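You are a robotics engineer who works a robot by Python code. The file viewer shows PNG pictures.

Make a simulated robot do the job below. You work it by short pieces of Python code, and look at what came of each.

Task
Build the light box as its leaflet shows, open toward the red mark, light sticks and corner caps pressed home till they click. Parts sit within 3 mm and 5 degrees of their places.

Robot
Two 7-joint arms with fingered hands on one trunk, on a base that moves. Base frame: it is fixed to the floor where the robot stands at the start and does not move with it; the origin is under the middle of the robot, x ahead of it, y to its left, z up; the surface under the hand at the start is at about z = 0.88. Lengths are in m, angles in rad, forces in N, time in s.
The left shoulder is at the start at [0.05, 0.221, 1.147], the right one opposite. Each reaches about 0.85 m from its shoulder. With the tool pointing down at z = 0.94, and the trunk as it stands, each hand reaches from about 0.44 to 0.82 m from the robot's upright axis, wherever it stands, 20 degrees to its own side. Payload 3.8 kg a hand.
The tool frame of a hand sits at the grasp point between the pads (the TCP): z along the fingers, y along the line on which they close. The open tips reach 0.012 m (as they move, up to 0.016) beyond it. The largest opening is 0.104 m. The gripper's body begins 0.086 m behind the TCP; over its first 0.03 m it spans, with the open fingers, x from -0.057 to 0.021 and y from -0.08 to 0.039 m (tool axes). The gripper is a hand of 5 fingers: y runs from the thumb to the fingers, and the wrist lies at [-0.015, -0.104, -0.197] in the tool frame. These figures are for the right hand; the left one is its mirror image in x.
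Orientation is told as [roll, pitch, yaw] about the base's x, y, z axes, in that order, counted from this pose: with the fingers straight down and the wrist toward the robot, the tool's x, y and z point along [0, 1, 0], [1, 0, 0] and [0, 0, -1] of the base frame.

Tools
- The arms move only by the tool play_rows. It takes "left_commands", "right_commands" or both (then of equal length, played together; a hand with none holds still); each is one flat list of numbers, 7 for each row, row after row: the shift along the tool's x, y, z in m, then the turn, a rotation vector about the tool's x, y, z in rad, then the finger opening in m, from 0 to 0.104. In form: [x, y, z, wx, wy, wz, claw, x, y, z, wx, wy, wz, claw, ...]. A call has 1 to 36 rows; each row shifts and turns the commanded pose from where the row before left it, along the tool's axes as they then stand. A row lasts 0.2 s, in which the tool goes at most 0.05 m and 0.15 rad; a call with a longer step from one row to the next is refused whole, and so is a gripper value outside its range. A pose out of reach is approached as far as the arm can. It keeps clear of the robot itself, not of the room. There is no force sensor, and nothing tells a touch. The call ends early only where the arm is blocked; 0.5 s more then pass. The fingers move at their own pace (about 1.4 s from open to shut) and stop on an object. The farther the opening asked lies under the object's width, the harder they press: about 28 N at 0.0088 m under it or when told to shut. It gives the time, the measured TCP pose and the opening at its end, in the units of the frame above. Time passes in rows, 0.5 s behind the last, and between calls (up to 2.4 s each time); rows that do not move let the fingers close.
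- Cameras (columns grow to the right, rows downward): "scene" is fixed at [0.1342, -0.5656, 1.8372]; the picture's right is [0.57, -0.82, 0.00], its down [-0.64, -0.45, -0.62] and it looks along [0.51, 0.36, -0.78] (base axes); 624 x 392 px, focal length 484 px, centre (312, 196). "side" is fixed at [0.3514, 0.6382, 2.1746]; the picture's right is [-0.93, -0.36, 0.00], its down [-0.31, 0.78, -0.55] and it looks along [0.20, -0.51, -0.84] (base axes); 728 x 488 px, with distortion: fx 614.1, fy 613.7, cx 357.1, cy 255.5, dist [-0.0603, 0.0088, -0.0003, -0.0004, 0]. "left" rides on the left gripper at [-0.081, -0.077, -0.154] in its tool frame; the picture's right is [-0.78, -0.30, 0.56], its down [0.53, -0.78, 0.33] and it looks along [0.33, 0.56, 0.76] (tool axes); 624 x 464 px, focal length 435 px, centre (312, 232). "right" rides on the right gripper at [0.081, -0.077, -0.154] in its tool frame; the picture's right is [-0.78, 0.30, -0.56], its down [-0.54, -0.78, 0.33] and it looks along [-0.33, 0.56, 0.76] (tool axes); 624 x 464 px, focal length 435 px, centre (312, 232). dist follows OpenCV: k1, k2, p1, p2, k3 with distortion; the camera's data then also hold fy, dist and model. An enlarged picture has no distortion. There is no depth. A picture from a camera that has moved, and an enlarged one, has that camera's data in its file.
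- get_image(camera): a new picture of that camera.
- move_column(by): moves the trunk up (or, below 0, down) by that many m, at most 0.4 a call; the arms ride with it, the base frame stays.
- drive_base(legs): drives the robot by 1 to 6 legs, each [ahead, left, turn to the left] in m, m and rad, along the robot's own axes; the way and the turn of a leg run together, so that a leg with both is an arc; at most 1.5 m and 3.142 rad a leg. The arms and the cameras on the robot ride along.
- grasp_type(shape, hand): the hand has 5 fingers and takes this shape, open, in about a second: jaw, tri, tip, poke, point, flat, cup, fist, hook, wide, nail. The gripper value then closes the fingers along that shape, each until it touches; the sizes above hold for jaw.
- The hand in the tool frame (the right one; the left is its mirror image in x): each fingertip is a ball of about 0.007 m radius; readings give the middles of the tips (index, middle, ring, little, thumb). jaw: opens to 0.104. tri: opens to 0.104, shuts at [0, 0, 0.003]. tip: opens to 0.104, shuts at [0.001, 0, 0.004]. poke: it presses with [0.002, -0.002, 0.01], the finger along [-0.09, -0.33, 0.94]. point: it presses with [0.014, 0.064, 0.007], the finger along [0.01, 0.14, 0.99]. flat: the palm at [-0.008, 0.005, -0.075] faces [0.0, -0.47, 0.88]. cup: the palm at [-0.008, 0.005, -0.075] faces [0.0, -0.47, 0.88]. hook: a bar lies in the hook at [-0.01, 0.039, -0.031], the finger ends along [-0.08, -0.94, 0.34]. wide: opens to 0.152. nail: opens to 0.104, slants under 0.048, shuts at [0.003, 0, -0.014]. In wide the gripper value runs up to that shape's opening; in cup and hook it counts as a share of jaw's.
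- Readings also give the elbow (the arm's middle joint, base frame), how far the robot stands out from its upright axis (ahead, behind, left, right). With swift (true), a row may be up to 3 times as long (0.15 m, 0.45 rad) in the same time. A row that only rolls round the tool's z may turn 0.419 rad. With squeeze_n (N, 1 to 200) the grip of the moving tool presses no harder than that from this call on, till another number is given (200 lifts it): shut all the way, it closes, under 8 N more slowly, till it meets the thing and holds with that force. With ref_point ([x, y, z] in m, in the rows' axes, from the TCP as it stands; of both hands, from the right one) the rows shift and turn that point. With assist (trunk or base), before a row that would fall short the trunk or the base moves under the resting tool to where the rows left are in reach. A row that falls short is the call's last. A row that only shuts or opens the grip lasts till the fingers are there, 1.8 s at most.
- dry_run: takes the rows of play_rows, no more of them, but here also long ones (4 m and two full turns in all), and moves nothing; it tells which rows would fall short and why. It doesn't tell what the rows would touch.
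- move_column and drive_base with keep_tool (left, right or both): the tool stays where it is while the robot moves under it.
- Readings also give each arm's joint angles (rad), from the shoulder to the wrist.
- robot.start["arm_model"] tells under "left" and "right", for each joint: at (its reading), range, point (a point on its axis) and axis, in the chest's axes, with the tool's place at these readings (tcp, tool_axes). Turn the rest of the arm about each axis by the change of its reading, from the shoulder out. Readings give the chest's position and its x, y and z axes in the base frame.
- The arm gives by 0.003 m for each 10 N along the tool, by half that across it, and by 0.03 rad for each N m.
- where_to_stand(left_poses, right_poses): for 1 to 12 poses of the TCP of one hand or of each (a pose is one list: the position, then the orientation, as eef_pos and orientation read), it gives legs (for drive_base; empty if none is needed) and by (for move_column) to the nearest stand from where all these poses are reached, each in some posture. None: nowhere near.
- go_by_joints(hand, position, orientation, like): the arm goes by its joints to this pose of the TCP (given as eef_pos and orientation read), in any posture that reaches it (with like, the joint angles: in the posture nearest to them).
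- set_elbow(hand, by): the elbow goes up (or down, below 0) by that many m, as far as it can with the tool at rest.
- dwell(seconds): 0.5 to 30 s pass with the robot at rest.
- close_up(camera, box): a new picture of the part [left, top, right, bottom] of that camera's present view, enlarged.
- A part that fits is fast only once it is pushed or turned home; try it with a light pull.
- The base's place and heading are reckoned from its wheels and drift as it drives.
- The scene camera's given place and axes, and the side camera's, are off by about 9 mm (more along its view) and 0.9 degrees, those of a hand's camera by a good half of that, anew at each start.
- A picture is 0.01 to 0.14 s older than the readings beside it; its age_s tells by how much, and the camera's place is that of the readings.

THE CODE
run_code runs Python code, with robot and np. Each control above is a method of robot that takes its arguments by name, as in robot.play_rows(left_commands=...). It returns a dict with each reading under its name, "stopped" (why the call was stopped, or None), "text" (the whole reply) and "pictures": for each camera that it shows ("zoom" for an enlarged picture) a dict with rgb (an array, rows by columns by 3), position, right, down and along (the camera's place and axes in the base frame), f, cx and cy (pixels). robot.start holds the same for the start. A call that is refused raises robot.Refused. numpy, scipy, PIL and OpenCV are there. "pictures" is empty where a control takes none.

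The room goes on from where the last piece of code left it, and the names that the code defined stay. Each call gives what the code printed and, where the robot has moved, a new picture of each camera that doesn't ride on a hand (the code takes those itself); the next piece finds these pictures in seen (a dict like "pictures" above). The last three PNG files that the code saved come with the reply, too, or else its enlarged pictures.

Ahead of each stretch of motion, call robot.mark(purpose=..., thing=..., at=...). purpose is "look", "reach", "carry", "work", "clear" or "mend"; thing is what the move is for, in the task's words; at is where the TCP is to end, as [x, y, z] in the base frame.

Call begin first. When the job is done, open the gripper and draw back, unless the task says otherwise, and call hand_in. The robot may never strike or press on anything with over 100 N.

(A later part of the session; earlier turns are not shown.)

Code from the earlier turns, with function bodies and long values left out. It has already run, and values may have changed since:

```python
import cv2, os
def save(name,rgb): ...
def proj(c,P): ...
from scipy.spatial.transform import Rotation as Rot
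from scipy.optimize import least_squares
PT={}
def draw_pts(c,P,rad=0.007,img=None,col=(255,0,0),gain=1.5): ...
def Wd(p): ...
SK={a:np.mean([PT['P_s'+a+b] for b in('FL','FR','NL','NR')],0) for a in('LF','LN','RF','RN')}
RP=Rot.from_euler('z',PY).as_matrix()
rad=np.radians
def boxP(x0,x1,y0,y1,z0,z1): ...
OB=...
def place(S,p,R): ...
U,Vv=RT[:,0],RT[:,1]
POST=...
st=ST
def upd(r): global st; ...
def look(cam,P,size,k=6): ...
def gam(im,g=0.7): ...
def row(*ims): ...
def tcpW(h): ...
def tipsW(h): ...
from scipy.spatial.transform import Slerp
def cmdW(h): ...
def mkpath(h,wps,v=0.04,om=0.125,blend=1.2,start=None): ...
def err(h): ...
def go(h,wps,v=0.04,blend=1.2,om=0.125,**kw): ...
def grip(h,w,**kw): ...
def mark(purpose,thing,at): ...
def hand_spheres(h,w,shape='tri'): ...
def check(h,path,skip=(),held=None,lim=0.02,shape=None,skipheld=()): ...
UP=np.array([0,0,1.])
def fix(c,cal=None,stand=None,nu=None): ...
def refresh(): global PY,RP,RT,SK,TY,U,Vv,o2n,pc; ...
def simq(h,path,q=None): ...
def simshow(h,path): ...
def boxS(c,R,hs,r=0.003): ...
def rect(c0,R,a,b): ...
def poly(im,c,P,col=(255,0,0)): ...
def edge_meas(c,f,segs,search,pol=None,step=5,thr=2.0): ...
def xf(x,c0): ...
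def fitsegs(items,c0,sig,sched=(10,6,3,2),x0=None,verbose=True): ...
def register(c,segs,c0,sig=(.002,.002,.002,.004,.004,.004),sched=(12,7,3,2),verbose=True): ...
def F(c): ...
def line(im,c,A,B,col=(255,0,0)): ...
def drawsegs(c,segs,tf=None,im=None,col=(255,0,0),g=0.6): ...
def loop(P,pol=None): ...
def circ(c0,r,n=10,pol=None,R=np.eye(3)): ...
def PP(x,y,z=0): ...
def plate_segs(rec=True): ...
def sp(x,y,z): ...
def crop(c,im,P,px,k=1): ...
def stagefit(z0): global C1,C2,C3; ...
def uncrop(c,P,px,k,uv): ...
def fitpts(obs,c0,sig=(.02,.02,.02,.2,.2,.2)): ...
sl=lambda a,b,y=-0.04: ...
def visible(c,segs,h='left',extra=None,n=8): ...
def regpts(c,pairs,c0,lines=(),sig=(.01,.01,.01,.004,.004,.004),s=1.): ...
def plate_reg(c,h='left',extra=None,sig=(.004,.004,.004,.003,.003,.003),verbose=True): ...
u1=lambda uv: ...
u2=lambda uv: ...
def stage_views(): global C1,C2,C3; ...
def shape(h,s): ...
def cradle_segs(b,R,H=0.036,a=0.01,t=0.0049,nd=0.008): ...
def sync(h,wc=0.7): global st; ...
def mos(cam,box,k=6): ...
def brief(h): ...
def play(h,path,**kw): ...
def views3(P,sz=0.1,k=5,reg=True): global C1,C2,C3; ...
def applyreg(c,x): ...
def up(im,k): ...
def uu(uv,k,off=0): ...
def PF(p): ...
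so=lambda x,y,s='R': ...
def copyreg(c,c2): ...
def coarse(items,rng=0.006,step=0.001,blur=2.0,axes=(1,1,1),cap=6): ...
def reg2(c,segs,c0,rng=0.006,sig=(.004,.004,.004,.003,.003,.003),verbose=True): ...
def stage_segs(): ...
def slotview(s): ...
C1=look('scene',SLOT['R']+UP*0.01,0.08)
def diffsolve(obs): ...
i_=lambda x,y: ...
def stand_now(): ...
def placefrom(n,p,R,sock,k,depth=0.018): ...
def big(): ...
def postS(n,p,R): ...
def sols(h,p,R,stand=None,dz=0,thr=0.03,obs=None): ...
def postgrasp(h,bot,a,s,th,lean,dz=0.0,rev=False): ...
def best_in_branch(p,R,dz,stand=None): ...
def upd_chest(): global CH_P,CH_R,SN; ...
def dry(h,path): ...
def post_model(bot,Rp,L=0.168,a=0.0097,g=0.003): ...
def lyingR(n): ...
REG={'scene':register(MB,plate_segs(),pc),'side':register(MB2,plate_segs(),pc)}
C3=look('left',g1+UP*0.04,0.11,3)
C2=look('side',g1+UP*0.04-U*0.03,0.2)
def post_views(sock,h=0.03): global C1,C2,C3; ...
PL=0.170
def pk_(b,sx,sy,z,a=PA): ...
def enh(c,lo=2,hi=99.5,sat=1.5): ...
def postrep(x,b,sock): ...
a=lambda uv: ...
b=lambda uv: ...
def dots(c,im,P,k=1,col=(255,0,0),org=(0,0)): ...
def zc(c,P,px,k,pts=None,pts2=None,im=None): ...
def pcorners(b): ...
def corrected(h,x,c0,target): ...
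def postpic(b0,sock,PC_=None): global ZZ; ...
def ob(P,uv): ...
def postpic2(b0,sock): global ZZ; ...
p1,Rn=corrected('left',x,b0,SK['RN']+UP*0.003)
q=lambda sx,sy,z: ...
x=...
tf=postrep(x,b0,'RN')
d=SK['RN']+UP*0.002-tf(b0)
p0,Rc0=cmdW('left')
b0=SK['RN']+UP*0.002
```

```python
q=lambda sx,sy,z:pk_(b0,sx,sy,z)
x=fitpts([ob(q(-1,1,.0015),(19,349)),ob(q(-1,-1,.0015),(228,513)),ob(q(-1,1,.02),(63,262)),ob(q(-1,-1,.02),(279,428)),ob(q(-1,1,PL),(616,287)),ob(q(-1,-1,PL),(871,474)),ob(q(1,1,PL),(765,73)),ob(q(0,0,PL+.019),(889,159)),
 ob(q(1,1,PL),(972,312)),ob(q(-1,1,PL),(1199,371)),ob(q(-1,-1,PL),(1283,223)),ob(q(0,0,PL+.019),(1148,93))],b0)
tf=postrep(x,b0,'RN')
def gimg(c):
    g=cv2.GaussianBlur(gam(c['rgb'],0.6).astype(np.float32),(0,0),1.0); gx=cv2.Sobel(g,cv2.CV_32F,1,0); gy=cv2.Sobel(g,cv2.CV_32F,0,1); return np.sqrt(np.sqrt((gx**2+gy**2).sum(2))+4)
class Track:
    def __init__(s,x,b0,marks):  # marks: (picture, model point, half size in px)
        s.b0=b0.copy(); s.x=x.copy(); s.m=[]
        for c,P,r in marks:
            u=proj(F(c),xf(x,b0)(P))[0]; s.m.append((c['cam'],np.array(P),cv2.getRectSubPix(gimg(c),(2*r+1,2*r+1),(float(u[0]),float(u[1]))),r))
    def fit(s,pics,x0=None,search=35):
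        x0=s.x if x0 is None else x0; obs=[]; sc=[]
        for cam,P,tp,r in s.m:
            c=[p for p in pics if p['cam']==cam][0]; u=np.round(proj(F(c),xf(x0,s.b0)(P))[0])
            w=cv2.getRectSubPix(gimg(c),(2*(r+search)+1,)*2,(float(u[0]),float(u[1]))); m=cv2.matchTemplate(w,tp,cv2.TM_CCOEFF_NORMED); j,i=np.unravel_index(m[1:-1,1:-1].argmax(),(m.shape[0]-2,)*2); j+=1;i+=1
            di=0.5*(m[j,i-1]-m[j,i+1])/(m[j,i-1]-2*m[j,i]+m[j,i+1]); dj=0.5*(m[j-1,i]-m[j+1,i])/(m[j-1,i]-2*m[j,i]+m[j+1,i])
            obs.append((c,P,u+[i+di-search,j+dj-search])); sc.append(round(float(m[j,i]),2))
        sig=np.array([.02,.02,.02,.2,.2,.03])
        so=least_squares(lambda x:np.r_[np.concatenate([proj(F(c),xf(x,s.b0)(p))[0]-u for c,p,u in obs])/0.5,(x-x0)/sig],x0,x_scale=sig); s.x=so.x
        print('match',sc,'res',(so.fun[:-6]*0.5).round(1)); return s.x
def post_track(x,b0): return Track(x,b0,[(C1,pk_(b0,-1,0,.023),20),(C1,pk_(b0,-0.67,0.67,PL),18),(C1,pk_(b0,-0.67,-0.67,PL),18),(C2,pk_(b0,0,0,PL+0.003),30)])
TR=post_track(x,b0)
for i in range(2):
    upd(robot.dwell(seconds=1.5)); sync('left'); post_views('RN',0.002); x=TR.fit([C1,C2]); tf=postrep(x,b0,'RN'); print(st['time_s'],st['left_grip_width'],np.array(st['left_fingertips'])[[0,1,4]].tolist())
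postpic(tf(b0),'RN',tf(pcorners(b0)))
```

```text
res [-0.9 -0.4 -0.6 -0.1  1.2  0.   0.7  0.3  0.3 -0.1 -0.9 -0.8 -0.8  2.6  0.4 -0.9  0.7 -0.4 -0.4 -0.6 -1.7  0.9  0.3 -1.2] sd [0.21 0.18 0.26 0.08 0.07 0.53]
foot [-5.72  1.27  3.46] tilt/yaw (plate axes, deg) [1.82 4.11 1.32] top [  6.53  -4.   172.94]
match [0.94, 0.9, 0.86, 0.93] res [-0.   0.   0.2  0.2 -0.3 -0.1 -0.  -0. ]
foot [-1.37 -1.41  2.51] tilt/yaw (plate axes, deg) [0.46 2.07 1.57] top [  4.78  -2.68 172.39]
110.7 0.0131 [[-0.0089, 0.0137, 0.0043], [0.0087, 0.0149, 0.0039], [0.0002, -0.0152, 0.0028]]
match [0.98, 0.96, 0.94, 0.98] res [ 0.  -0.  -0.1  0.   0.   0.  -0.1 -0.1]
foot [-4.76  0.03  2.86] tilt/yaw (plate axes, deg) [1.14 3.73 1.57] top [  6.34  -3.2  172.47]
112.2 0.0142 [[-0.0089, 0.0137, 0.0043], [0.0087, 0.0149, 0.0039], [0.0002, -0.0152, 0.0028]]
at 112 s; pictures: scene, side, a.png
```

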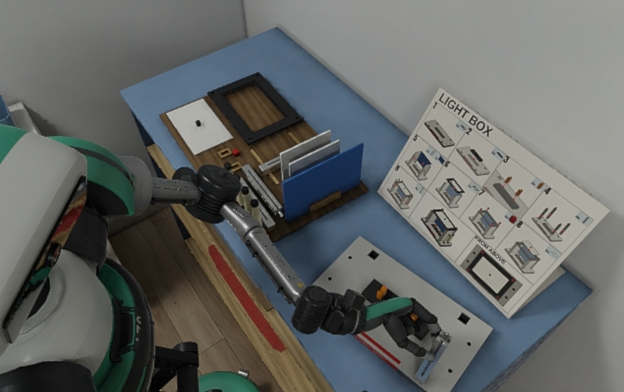

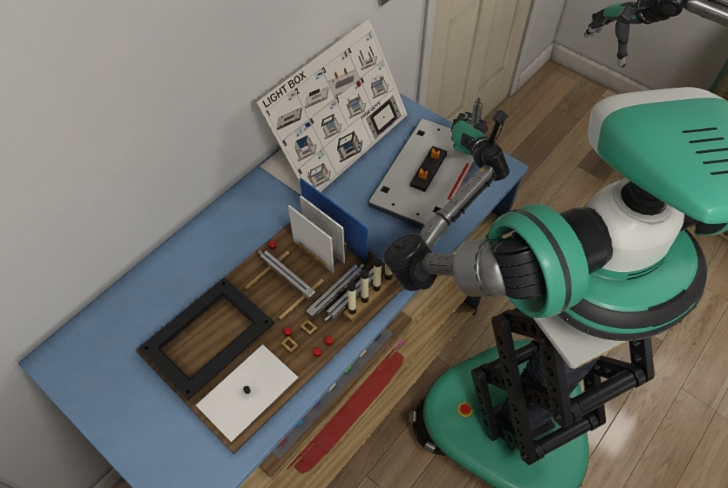

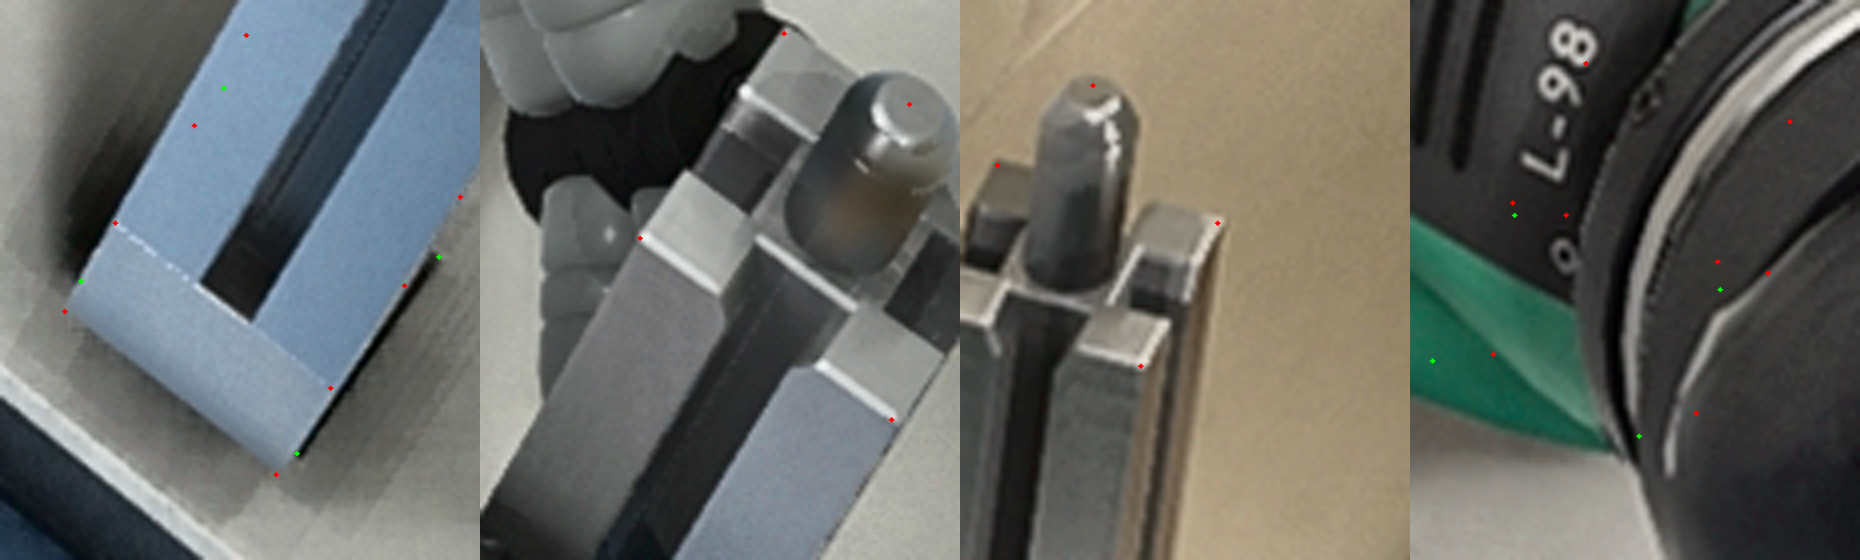

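```python
p0,Rc0=cmdW('left')
play('left',[(p0+UP*0.001,Rc0,0.010),(p0+UP*0.002,Rc0,0.010),(p0+UP*0.002,Rc0,0.010)],squeeze_n=200)
def trk(sock='RN'):
    post_views(sock,0.002); x=TR.fit([C1,C2]); tf=postrep(x,TR.b0,sock); print('   ',st['time_s'],st['left_grip_width'],np.array(st['left_fingertips'])[[0,1,4]].tolist()); return x,tf
x,tf=trk()
for i in range(3):
    upd(robot.dwell(seconds=0.7)); sync('left'); x,tf=trk()
```

```text
t 113.3 cmdT [ 0.665  -0.3328  1.0285] meas-cmd [-0.7  0.8  1. ] [ 0.22 -0.01  0.02] w 0.0127 q [ 0.79  0.45 -1.2   1.83 -0.22 -1.08  2.58] elbowT [0.48 0.15 1.08]
match [0.98, 0.95, 0.97, 0.97] res [ 0.   0.  -0.2 -0.1  0.1  0.1 -0.1 -0.1]
foot [-4.52  1.06  4.38] tilt/yaw (plate axes, deg) [1.56 3.58 1.47] top [  6.14  -3.43 173.98]
    113.3 0.0127 [[-0.0089, 0.0137, 0.0043], [0.0087, 0.0149, 0.0039], [0.0002, -0.0152, 0.0028]]
match [0.98, 0.91, 0.89, 0.95] res [ 0.   0.  -0.3  0.   0.   0.2 -0.3 -0.3]
foot [-3.68 -0.39  5.19] tilt/yaw (plate axes, deg) [0.84 3.07 1.66] top [  5.45  -2.74 174.93]
    114.0 0.0142 [[-0.0079, 0.0136, 0.004], [0.0087, 0.0149, 0.0039], [0.0002, -0.0152, 0.0028]]
match [0.98, 0.93, 0.87, 0.96] res [-0.  -0.   0.1  0.3 -0.2 -0.2 -0.1 -0.2]
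foot [-3.91 -1.06  5.03] tilt/yaw (plate axes, deg) [0.69 3.41 1.03] top [  6.21  -3.01 174.72]
    114.7 0.0128 [[-0.0084, 0.014, 0.0042], [0.0087, 0.0149, 0.0039], [0.0002, -0.0152, 0.0028]]
match [0.97, 0.9, 0.9, 0.95] res [ 0.  -0.   0.1  0.  -0.1 -0.1  0.   0. ]
foot [-4.27 -0.95  4.99] tilt/yaw (plate axes, deg) [0.63 3.57 1.14] top [  6.33  -2.72 174.65]
    115.4 0.014 [[-0.0084, 0.014, 0.0042], [0.0081, 0.0145, 0.0039], [0.0002, -0.0152, 0.0028]]
at 115 s; pictures: scene, side, 582_zoom.png, 583_zoom.png, 584_zoom.png
```

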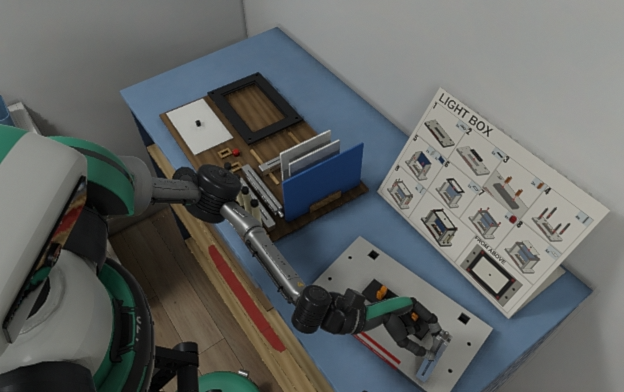

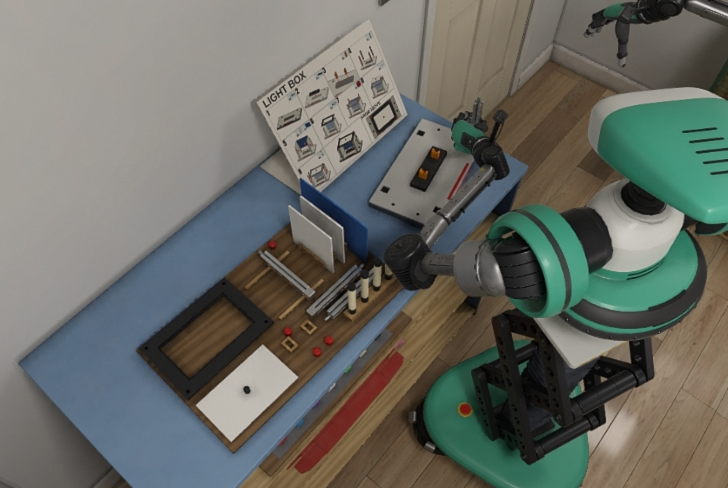

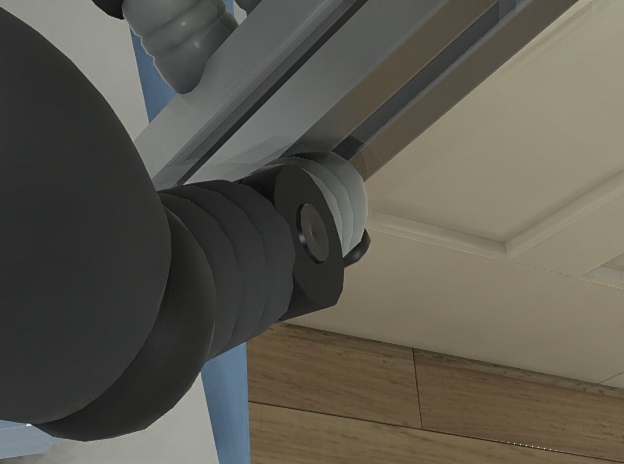

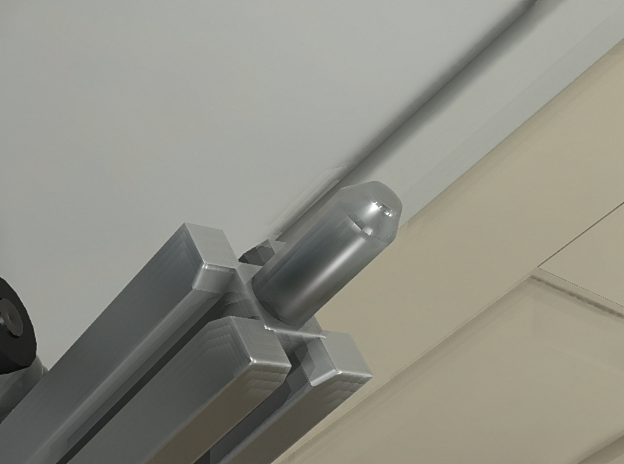

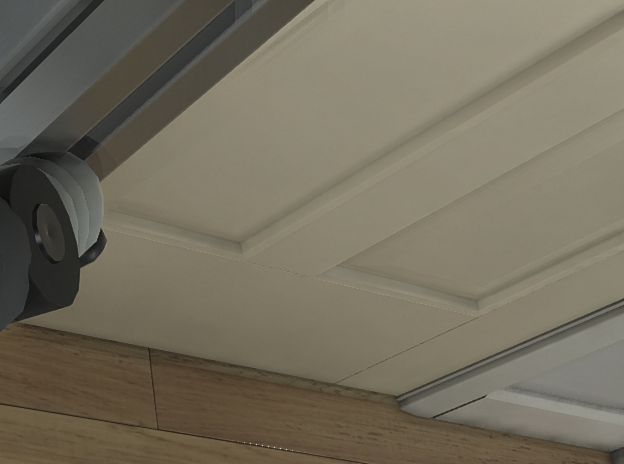

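```python
def post_views(sock,h=0.03,hand=False):
    global C1,C2,C3
    b=SK[sock]+UP*h
    C1=look('scene',b+UP*0.08,(0.16,0.2)); C2=look('side',b+UP*0.08,(0.14,0.22)); applyreg(C1,REG['scene']); applyreg(C2,REG['side'])
    if hand: C3=look('left',b+UP*0.15,0.11,3)
def shift(d,v=0.002,h='left'):
    p0,Rc0=cmdW(h); go(h,[(p0+d,None,None,v)],blend=0.6)
def trk(sock,d=None):
    post_views(sock,0.002); x0=TR.x.copy()
    if d is not None: x0[:3]+=d
    x=TR.fit([C1,C2],x0); tf=postrep(x,TR.b0,sock); return x,tf,tf(TR.b0)-SK[sock]
e=tf(TR.b0)-SK['RN']; d=UP*0.002-e; shift(d); x,tf,e=trk('RN',d)
if np.linalg.norm(e[:2])<0.0012:
    d=-UP*0.002-e; shift(d,0.0015); x,tf,e=trk('RN',d)
postpic(tf(TR.b0),'RN',tf(pcorners(TR.b0)))
```

```text
t 116.7 cmdT [ 0.6689 -0.3308  1.0255] meas-cmd [0.5 0.1 0.6] [ 0.25 -0.03  0.02] w 0.0141 q [ 0.78  0.46 -1.2   1.82 -0.22 -1.06  2.58] elbowT [0.48 0.16 1.08]
match [0.96, 0.95, 0.91, 0.96] res [ 0.   0.   0.1  0.  -0.2  0.  -0.1 -0.1]
foot [0.5  1.09 1.45] tilt/yaw (plate axes, deg) [0.83 3.39 1.77] top [ 10.59  -1.21 171.13]
t 117.7 cmdT [ 0.6687 -0.3319  1.0221] meas-cmd [0.4 0.6 0.7] [ 0.23 -0.03  0.04] w 0.0141 q [ 0.78  0.45 -1.2   1.81 -0.22 -1.06  2.59] elbowT [0.48 0.15 1.08]
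match [0.95, 0.93, 0.89, 0.96] res [-0.  -0.  -0.1 -0.   0.1  0.  -0.1 -0. ]
foot [ 0.01 -0.83 -1.03] tilt/yaw (plate axes, deg) [0.7  3.39 1.43] top [ 10.08  -2.77 168.66]
at 118 s; pictures: scene, side, a.png
```

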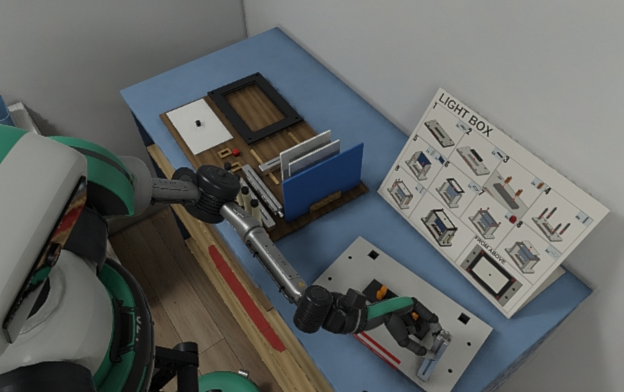

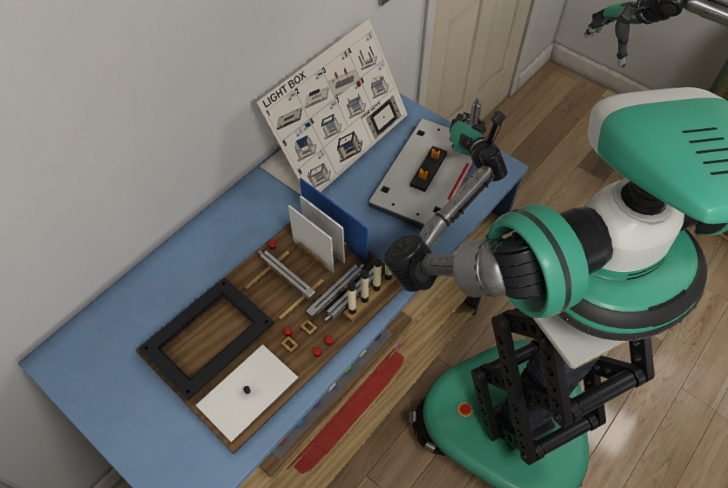

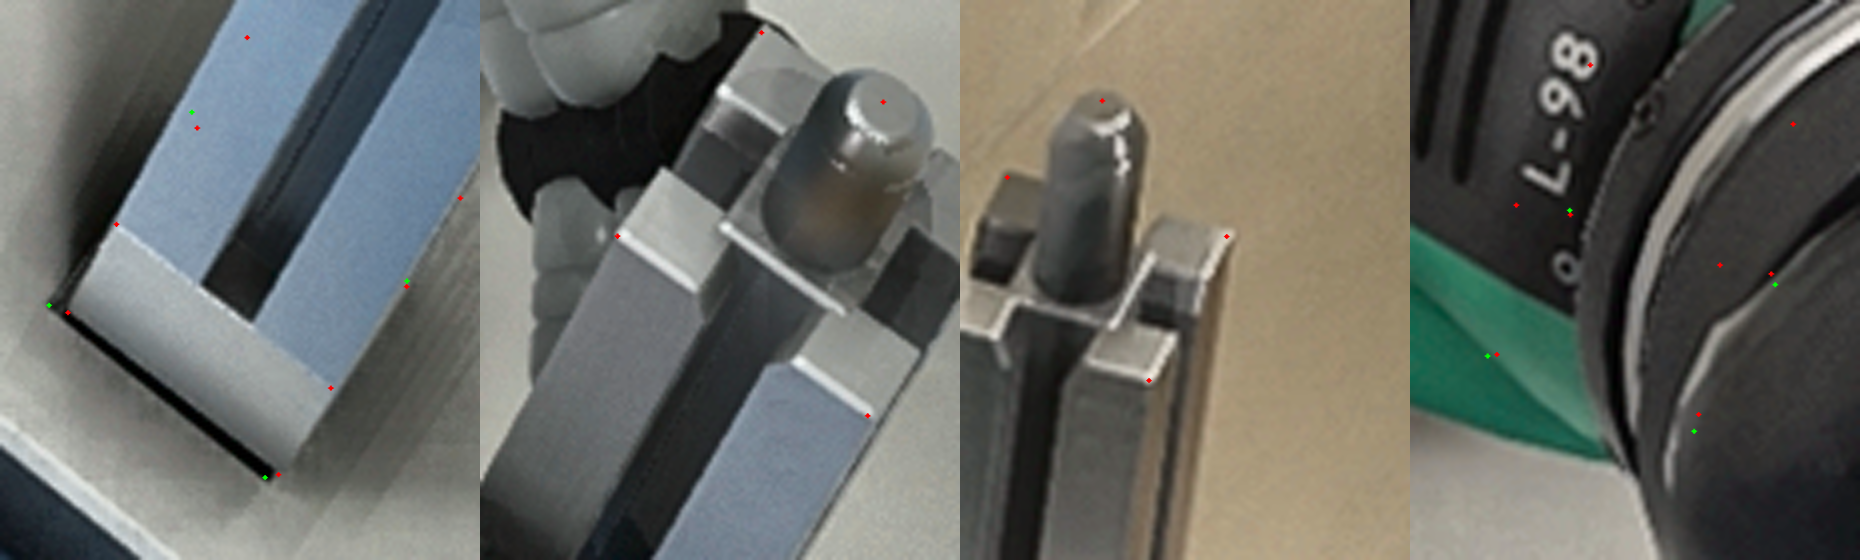

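```python
d=RP@[0,0.0008,-0.003]; shift(d,0.001); x,tf,e=trk('RN',d)
if e[2]<-0.003:
    d=RP@[-0.0045,0.0009,-0.004]; shift(d,0.002); x,tf,e=trk('RN',RP@[0,0,-0.004])
postpic(tf(TR.b0),'RN',tf(pcorners(TR.b0)))
```

```text
t 119.1 cmdT [ 0.6685 -0.3312  1.0191] meas-cmd [-0.3 -0.2 -0.6] [ 0.23  0.03 -0.01] w 0.0138 q [ 0.77  0.45 -1.2   1.81 -0.24 -1.05  2.59] elbowT [0.48 0.15 1.07]
match [0.91, 0.9, 0.89, 0.97] res [-0.  -0.   0.1  0.2 -0.1 -0.1 -0.1 -0.1]
foot [-0.28  0.03 -4.91] tilt/yaw (plate axes, deg) [0.63 3.56 1.15] top [ 10.3   -1.74 164.75]
t 120.6 cmdT [ 0.6639 -0.3315  1.0151] meas-cmd [0.8 0.2 1. ] [ 0.21 -0.05  0.  ] w 0.0138 q [ 0.76  0.45 -1.2   1.81 -0.25 -1.05  2.6 ] elbowT [0.48 0.15 1.07]
match [0.82, 0.87, 0.86, 0.88] res [-0.  -0.   0.3  0.2 -0.2 -0.3  0.2  0.2]
foot [ 0.01  0.28 -9.1 ] tilt/yaw (plate axes, deg) [0.27 1.47 0.83] top [  4.37  -0.48 160.84]
at 121 s; pictures: scene, side, a.png
```

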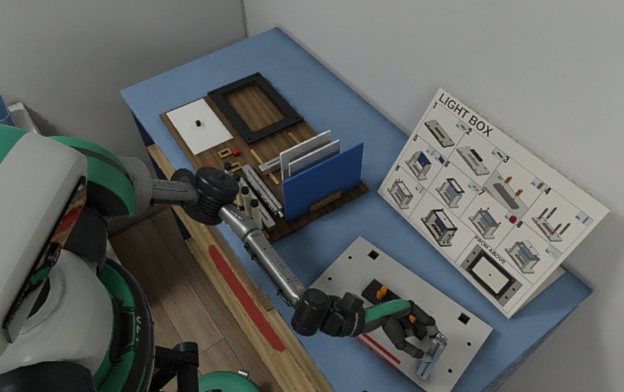

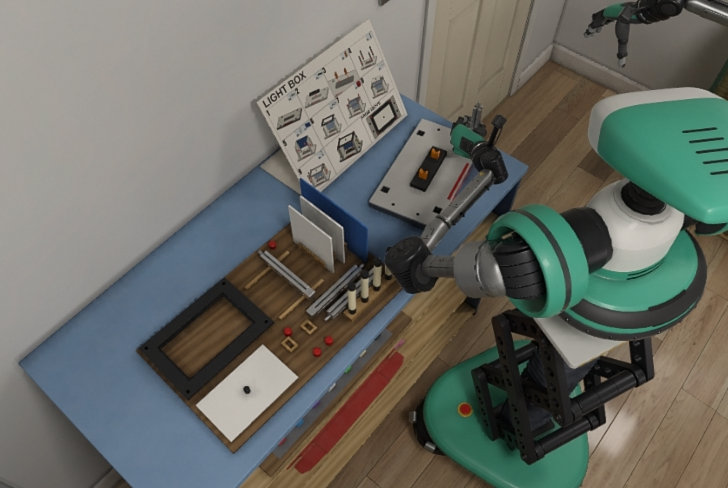

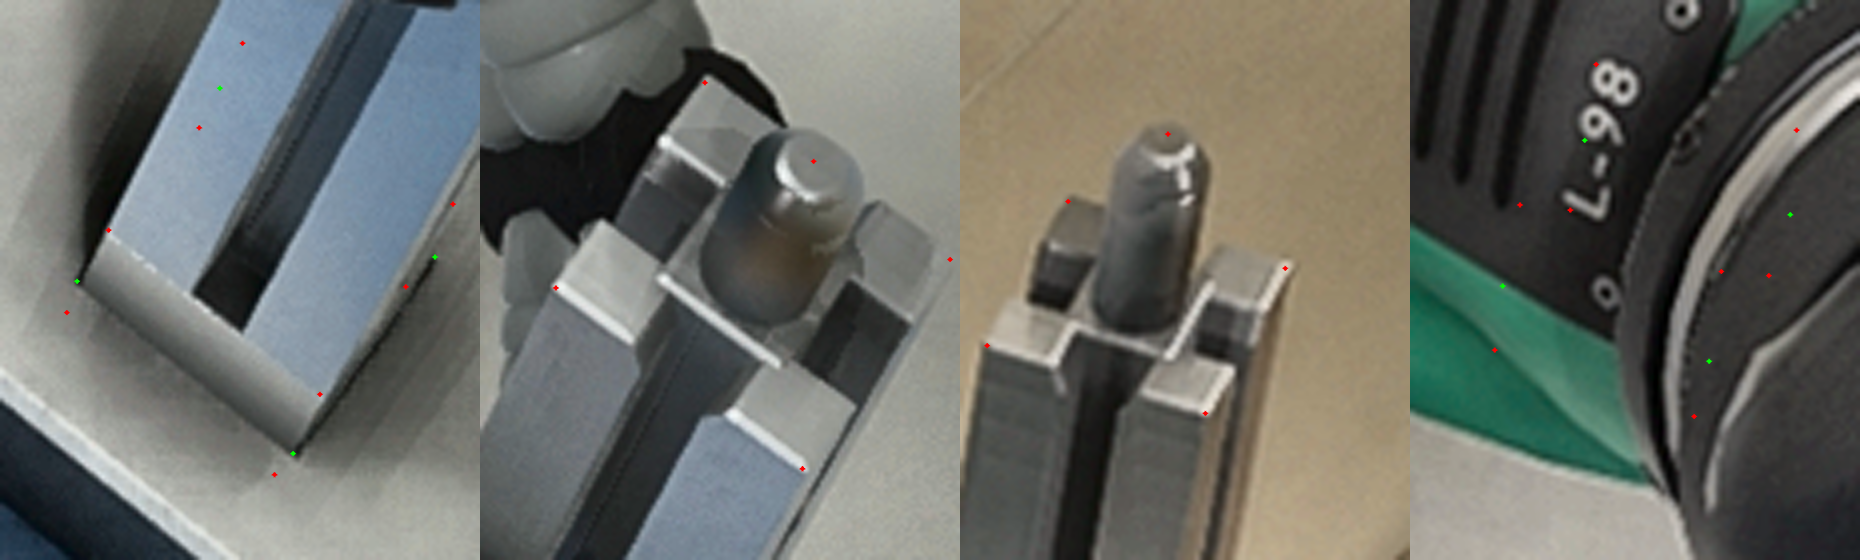

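```python
d=RP@[-0.0028,0.0003,-0.0095]; shift(d,0.003)
mark('clear','first post',cmdW('left')[0]); grip('left',0.045)
TR.m=TR.m[1:]
post_views('RN',-0.01); x0=np.r_[SK['RN']-UP*0.02-TR.b0,0,0,0]; x=TR.fit([C1,C2],x0,search=15); tf=xf(x,TR.b0); print('top',PF(tf(TR.b0+UP*PL))-PF(SK['RN']))
b0=SK['RN']-UP*0.02; postpic(b0,'RN')
```

```text
t 121.8 cmdT [ 0.6611 -0.3319  1.0056] meas-cmd [ 0.5 -0.7 -0.1] [ 0.19 -0.24  0.1 ] w 0.0138 q [ 0.74  0.44 -1.21  1.8  -0.28 -1.04  2.61] elbowT [0.47 0.15 1.07]
t 123.5 cmdT [ 0.6611 -0.3319  1.0056] meas-cmd [-0.8  0.2  1.2] [ 0.15 -0.05  0.02] w 0.0447 q [ 0.74  0.44 -1.21  1.8  -0.28 -1.04  2.61] elbowT [0.47 0.15 1.07]
match [0.77, 0.85, 0.82] res [-0.  -0.2  0.2  0.   0.3  0.3]
top [  0.19   0.04 149.34]
at 123 s; pictures: scene, side, a.png
```

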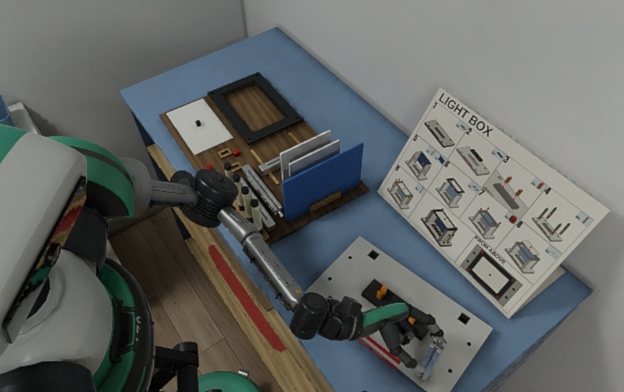

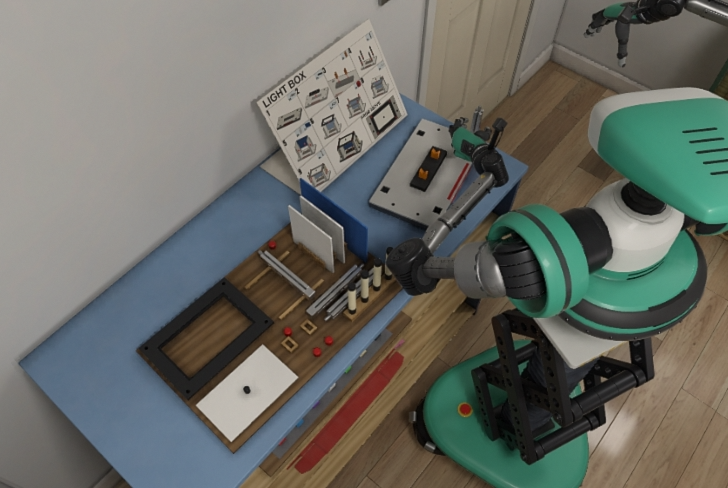

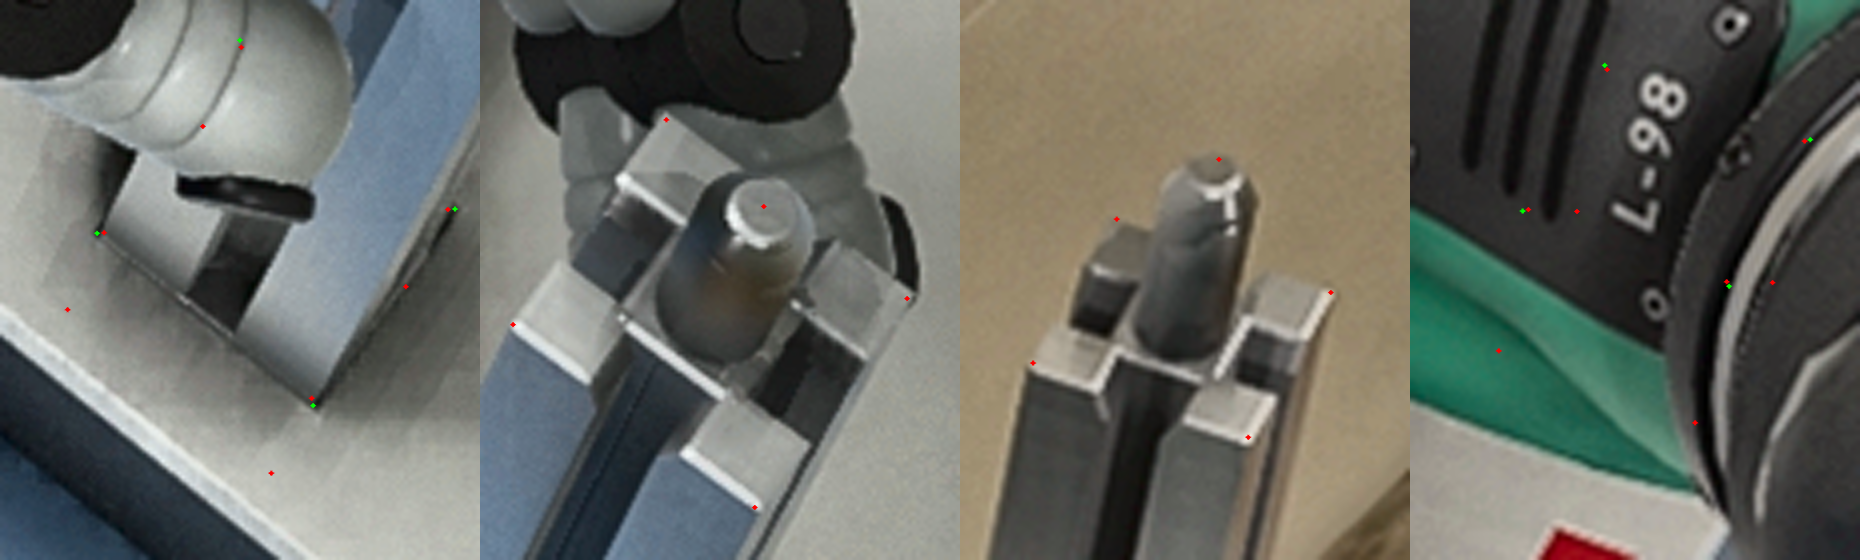

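```python
PO={'P'+k:(SK[k]+[0,0,0.085],RP,np.array([0.0097,0.0097,0.085])) for k in SK}; OB['PRN']=PO['PRN']
OB['stage']=boxP(-.022,.022,-.075,.075,0,.0128); OB['crL']=boxP(-.01,.01,.035,.045,0,.037); OB['crR']=boxP(-.01,.01,-.045,-.035,0,.037)
def big(): return {k:OB[k] for k in('table','blue','w1','w2','s1','s2','s3','s4','plate','leaflet','crL','crR','PRN','PRF','PLF','PLN') if k in OB}
g3,R3=postgrasp('left',*POST['p3'],0.073,rad(10),rad(14),0.003); g3=g3+U*0.001
p0,Rc0=cmdW('left'); Rm=Slerp([0,1],Rot.from_matrix([Rc0,R3]))
pathA=mkpath('left',[(p0-Rc0[:,2]*0.05,Rc0,0.045,0.025),(p0-Rc0[:,2]*0.10+UP*0.10,Rm(0.12).as_matrix(),0.04),(Wd([0.68,0.0,1.17]),Rm(0.7).as_matrix(),0.03),(Wd([0.66,0.22,1.14]),R3,0.026),(g3+UP*0.13,R3,0.026),(g3+UP*0.045,R3,0.026,0.025)],v=0.045,om=0.135)
check('left',pathA,skip=('p3',),lim=0.03); simshow('left',pathA)
pathB=mkpath('left',[(g3,R3,0.026,0.012)],start=pathA[-1]); check('left',pathB,skip=('p3',))
pp,RR=placefrom('p3',g3,R3,'RF',-1,depth=-0.015); Rm=Slerp([0,1],Rot.from_matrix([R3,RR]))
def carry3(start=None): return mkpath('left',[(g3+UP*0.03,R3,None,0.015),(g3+UP*0.16,R3,None),(Wd([0.70,0.16,1.17]),Rm(0.15).as_matrix(),None),(Wd([0.76,-0.12,1.17]),Rm(0.8).as_matrix(),None),(pp+UP*0.10,RR,None),(pp,RR,None,0.02)],v=0.042,om=0.13,start=start)
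pathC=carry3(pathB[-1]); check('left',pathC,skip=('p3',),held=postS('p3',g3,R3),skipheld=('p3','tray','table','p4')); simshow('left',pathA+pathB+pathC+[(pp-UP*0.03,RR,0)])
o=simq('left',pathA+pathB+pathC); print(np.array([np.r_[a[0],a[3]] for a in o])[::5].round(2))
dry('left',pathA+pathB+pathC)
```

```text
25 rows; near: {'PRN': (11.8, 0), 'w1': (10.9, 23), 'p2': (24.4, 24)}
sim: err 0.0001 arm near {'s4': (34.3, 0), 's3': (35.3, 0)} end q [ 0.89  1.84 -1.29  2.15  1.03 -0.96  0.89] margins [1.78 0.64 1.28 0.2  1.47 0.4  0.39] elbow end [0.342 0.4   1.312]
7 rows; near: {'w1': (10.9, 0), 'p2': (8.6, 3), 'p4': (0.6, 5), 'tray': (-0.7, 6), 'railN': (7.4, 6), 'table': (5.9, 6), 's1': (15.7, 6), 's2': (19.3, 6)}
29 rows; near: {'p4': (0.6, 0), 'tray': (0.7, 0), 'table': (7.2, 0), 'railN': (8.4, 0), 'p2': (8.6, 0), 'w1': (10.9, 0), 's1': (17.0, 0), 'held-h2': (6.1, 0), 'held-blue': (10.1, 5), 'held-p2': (13.2, 0), 'held-plate': (10.5, 28)}
sim: err 0.0001 arm near {'s4': (-3.2, 61), 's3': (20.5, 58), 'stage': (24.3, 61), 'crL': (25.7, 61), 'plate': (31.6, 61)} end q [ 0.73  0.39 -0.92  1.09  0.43  0.06  1.8 ] margins [1.78 0.62 1.21 0.2  1.33 0.4  0.39] elbow end [0.478 0.133 1.069]
[[ 0.74  0.44 -1.21  1.8  -0.28 -1.04  2.62  0.48  0.14  1.07]
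 [ 0.92  0.72 -1.05  2.25  0.23 -1.34  2.32  0.51  0.21  1.13]
 [ 1.14  1.18 -0.82  2.22  1.12 -1.49  1.56  0.48  0.32  1.23]
 [ 1.13  1.62 -0.81  2.13  1.38 -1.55  0.88  0.39  0.39  1.29]
 [ 0.96  1.92 -1.16  2.21  1.21 -1.09  0.77  0.32  0.4   1.33]
 [ 0.88  1.84 -1.29  2.15  1.02 -0.96  0.89  0.34  0.4   1.31]
 [ 0.84  1.76 -1.36  2.09  0.91 -0.89  0.97  0.36  0.4   1.3 ]
 [ 0.9   1.86 -1.26  2.17  1.07 -0.99  0.86  0.34  0.4   1.32]
 [ 1.1   1.72 -0.85  2.05  1.45 -1.41  0.72  0.36  0.39  1.3 ]
 [ 1.09  1.47 -0.83  1.98  1.52 -1.06  1.07  0.42  0.37  1.26]
 [ 0.94  1.08 -0.92  1.88  0.99 -0.51  1.66  0.48  0.3   1.19]
 [ 0.79  0.5  -0.86  1.38  0.48 -0.21  1.83  0.49  0.16  1.09]
 [ 0.73  0.43 -0.89  1.19  0.44 -0.03  1.8   0.48  0.14  1.07]]
36 rows: ['every row is in reach']
at 123 s; pictures: scene, side
```

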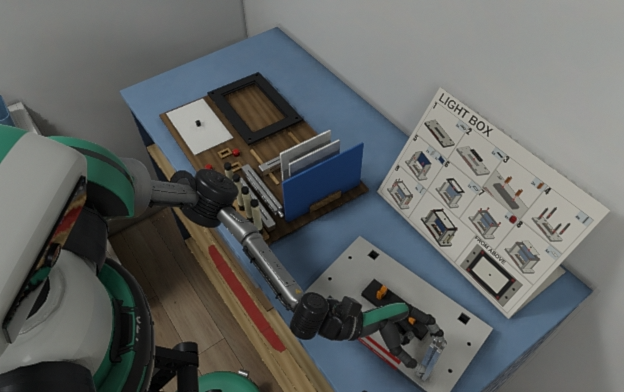

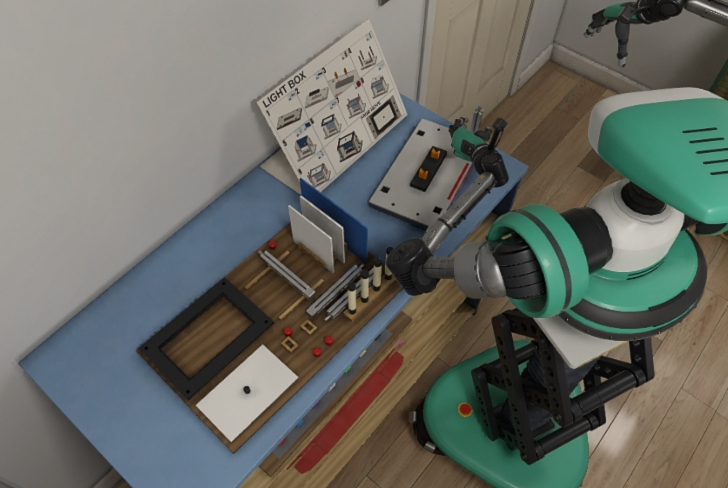

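```python
mark('reach','second post',g3)
play('left',pathA)
C3=mos('left',[150,0,624,464],2); C1=look('scene',g3+UP*0.10,(0.24,0.26)); C2=look('side',g3+UP*0.08,(0.24,0.24))
im=draw_pts(C3,[PT[n] for n in('c2','c3','s1','s2','s3','w1N','w2N','bN','c1')],0.0008,img=draw_pts(C3,tipsW('left')[[0,1,4]],img=gam(C3['rgb'])))
for n in('p3','p4','p2'): drawsegs(C3,post_model(POST[n][0],lyingR(n),L=0.17),im=im,col=(0,0,255))
save('a.png',im)
def hull(c,h='left'):
    S=place(hand_spheres(h,st[h+'_grip_width'],st[h+'_shape']),*tcpW(h)); f=F(c); m=np.zeros(c['rgb'].shape[:2],np.uint8)
    for s in S:
        u=proj(f,s[:3])[0]; cv2.circle(m,(int(u[0]),int(u[1])),int(s[3]*f['f']/((s[:3]-f['position'])@f['along'])),255,-1)
    im=gam(c['rgb']); im[cv2.Canny(m,50,100)>0]=(255,0,0); return im
save('b.png',row(up(hull(C1),1.3),up(hull(C2),1.2)))
```

```text
t 128.7 cmdT [0.635  0.2449 0.9524] meas-cmd [-0.9 -0.3  1. ] [ 0.11 -0.06 -0.2 ] w 0.026 q [ 0.88  1.84 -1.28  2.15  1.02 -0.96  0.89] elbowT [0.33 0.4  1.31]
at 129 s; pictures: scene, side, a.png, b.png
```

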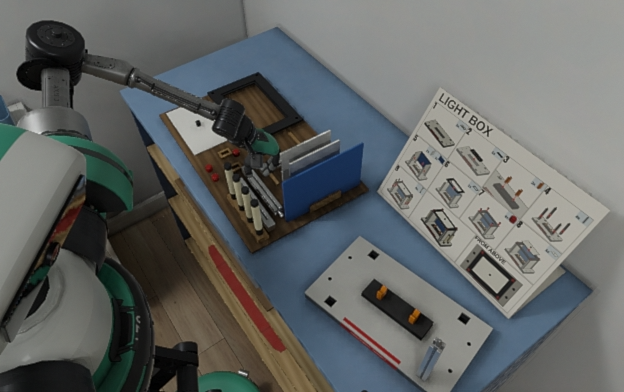

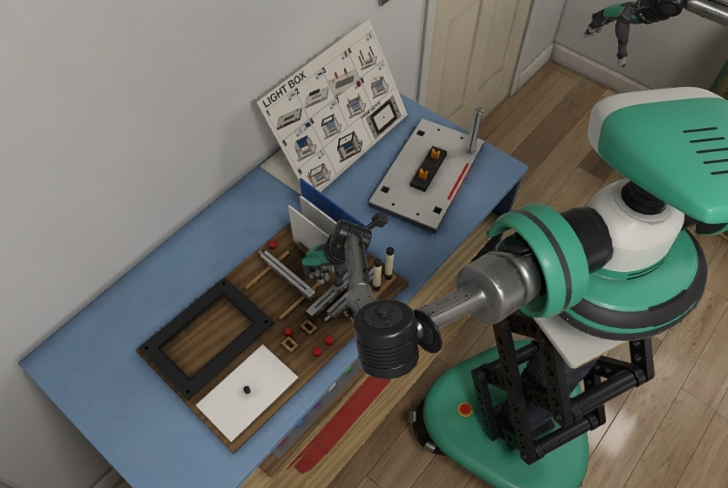

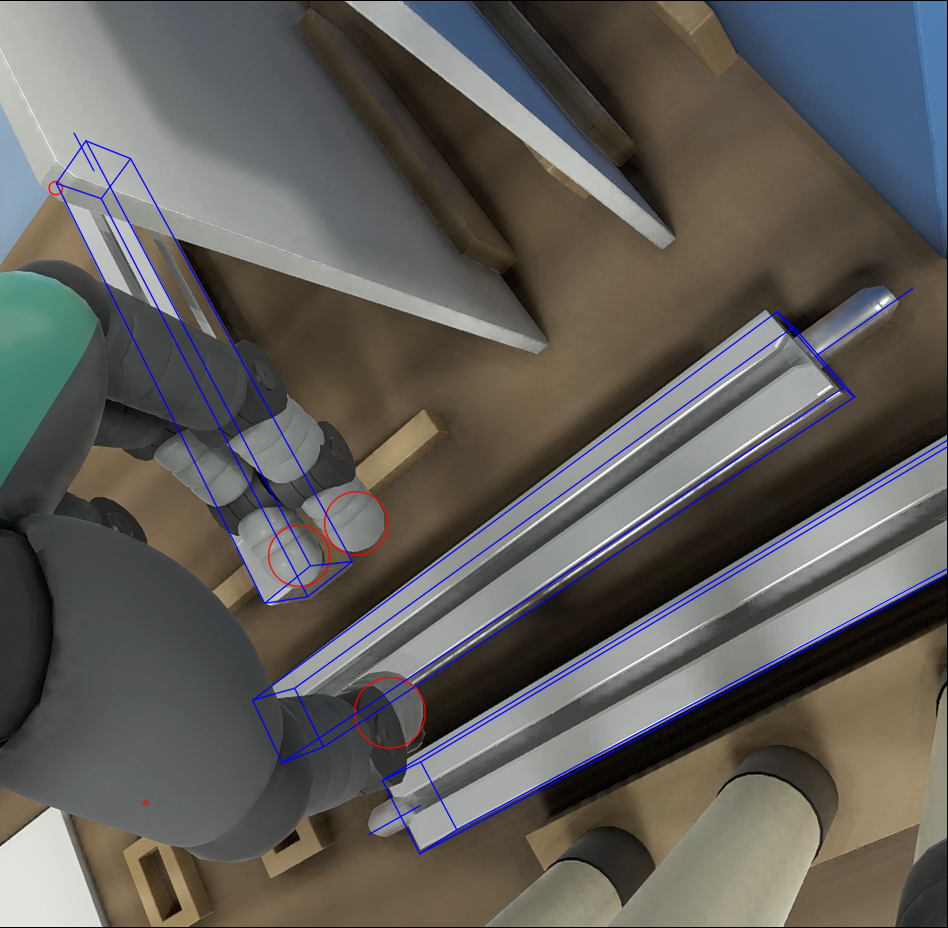

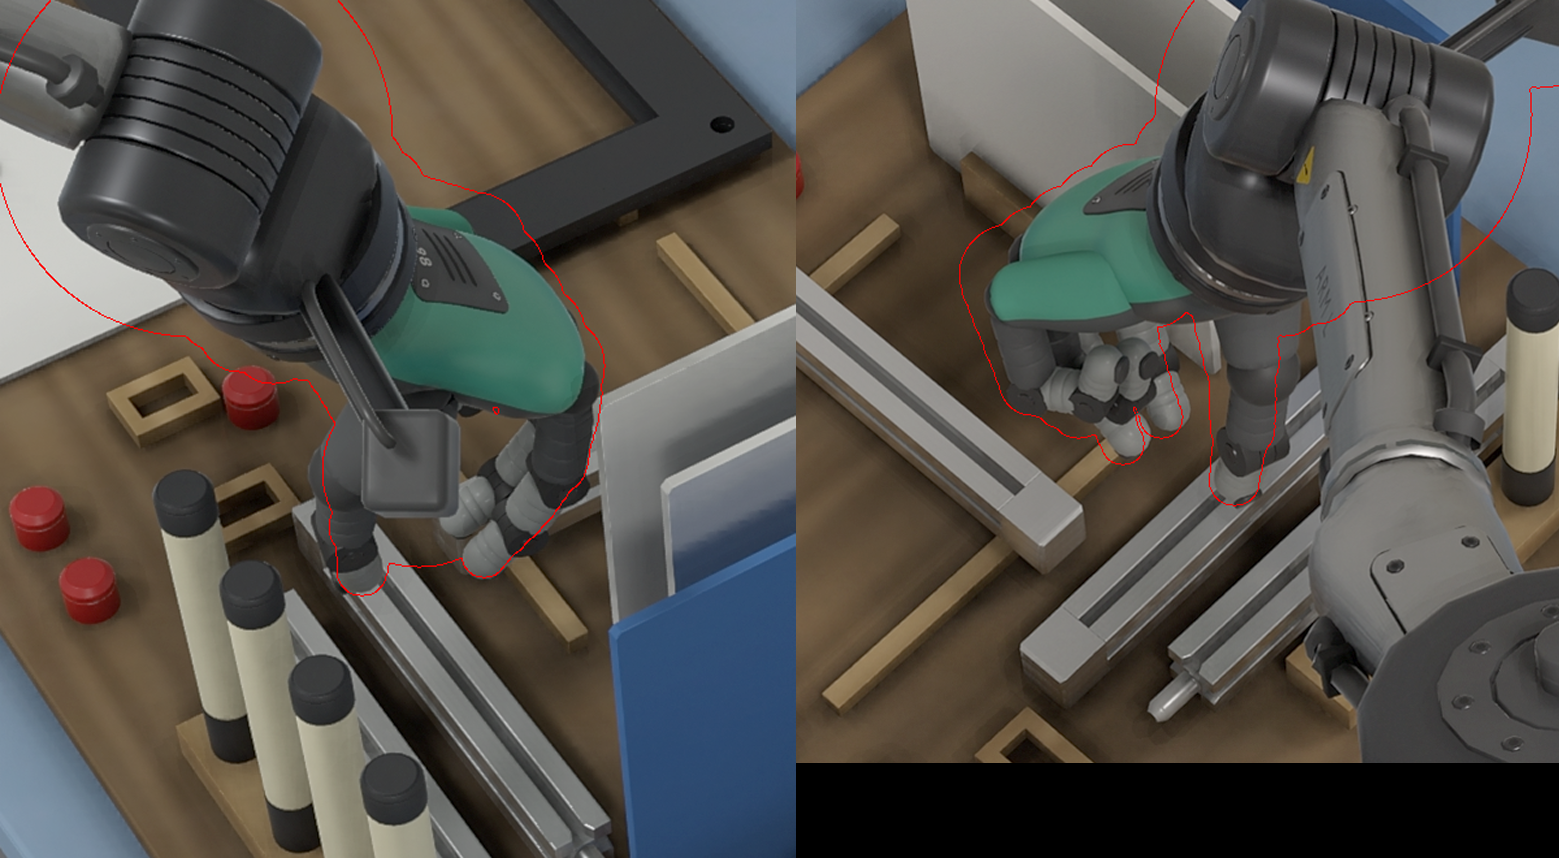

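```python
go('left',[(g3+UP*0.015,R3,0.026,0.012),(g3,R3,0.026,0.006)],blend=0.8)
C3=look('left',g3,0.11,3); C1=look('scene',g3+UP*0.06,(0.2,0.2)); C2=look('side',g3+UP*0.01,(0.12,0.12))
im=gam(C3['rgb'])
for n in('p3','p4'): drawsegs(C3,post_model(POST[n][0],lyingR(n),L=0.17),im=im,col=(0,0,255))
save('a.png',row(im,up(gam(C1['rgb']),1.2),up(gam(C2['rgb']),1.8))); print(st['left_fingertips'])
```

```text
t 130.3 cmdT [0.635  0.2449 0.9074] meas-cmd [0.5 0.2 1.1] [ 0.12 -0.1  -0.18] w 0.0259 q [ 0.82  1.76 -1.35  2.09  0.91 -0.89  0.97] elbowT [0.34 0.4  1.3 ]
[[-0.0076, 0.02, 0.0037], [0.0091, 0.0216, 0.0045], [0.0249, -0.0069, -0.0568], [0.038, -0.0079, -0.062], [0.0003, -0.0211, 0.0034]]
at 130 s; pictures: scene, side, a.png
```

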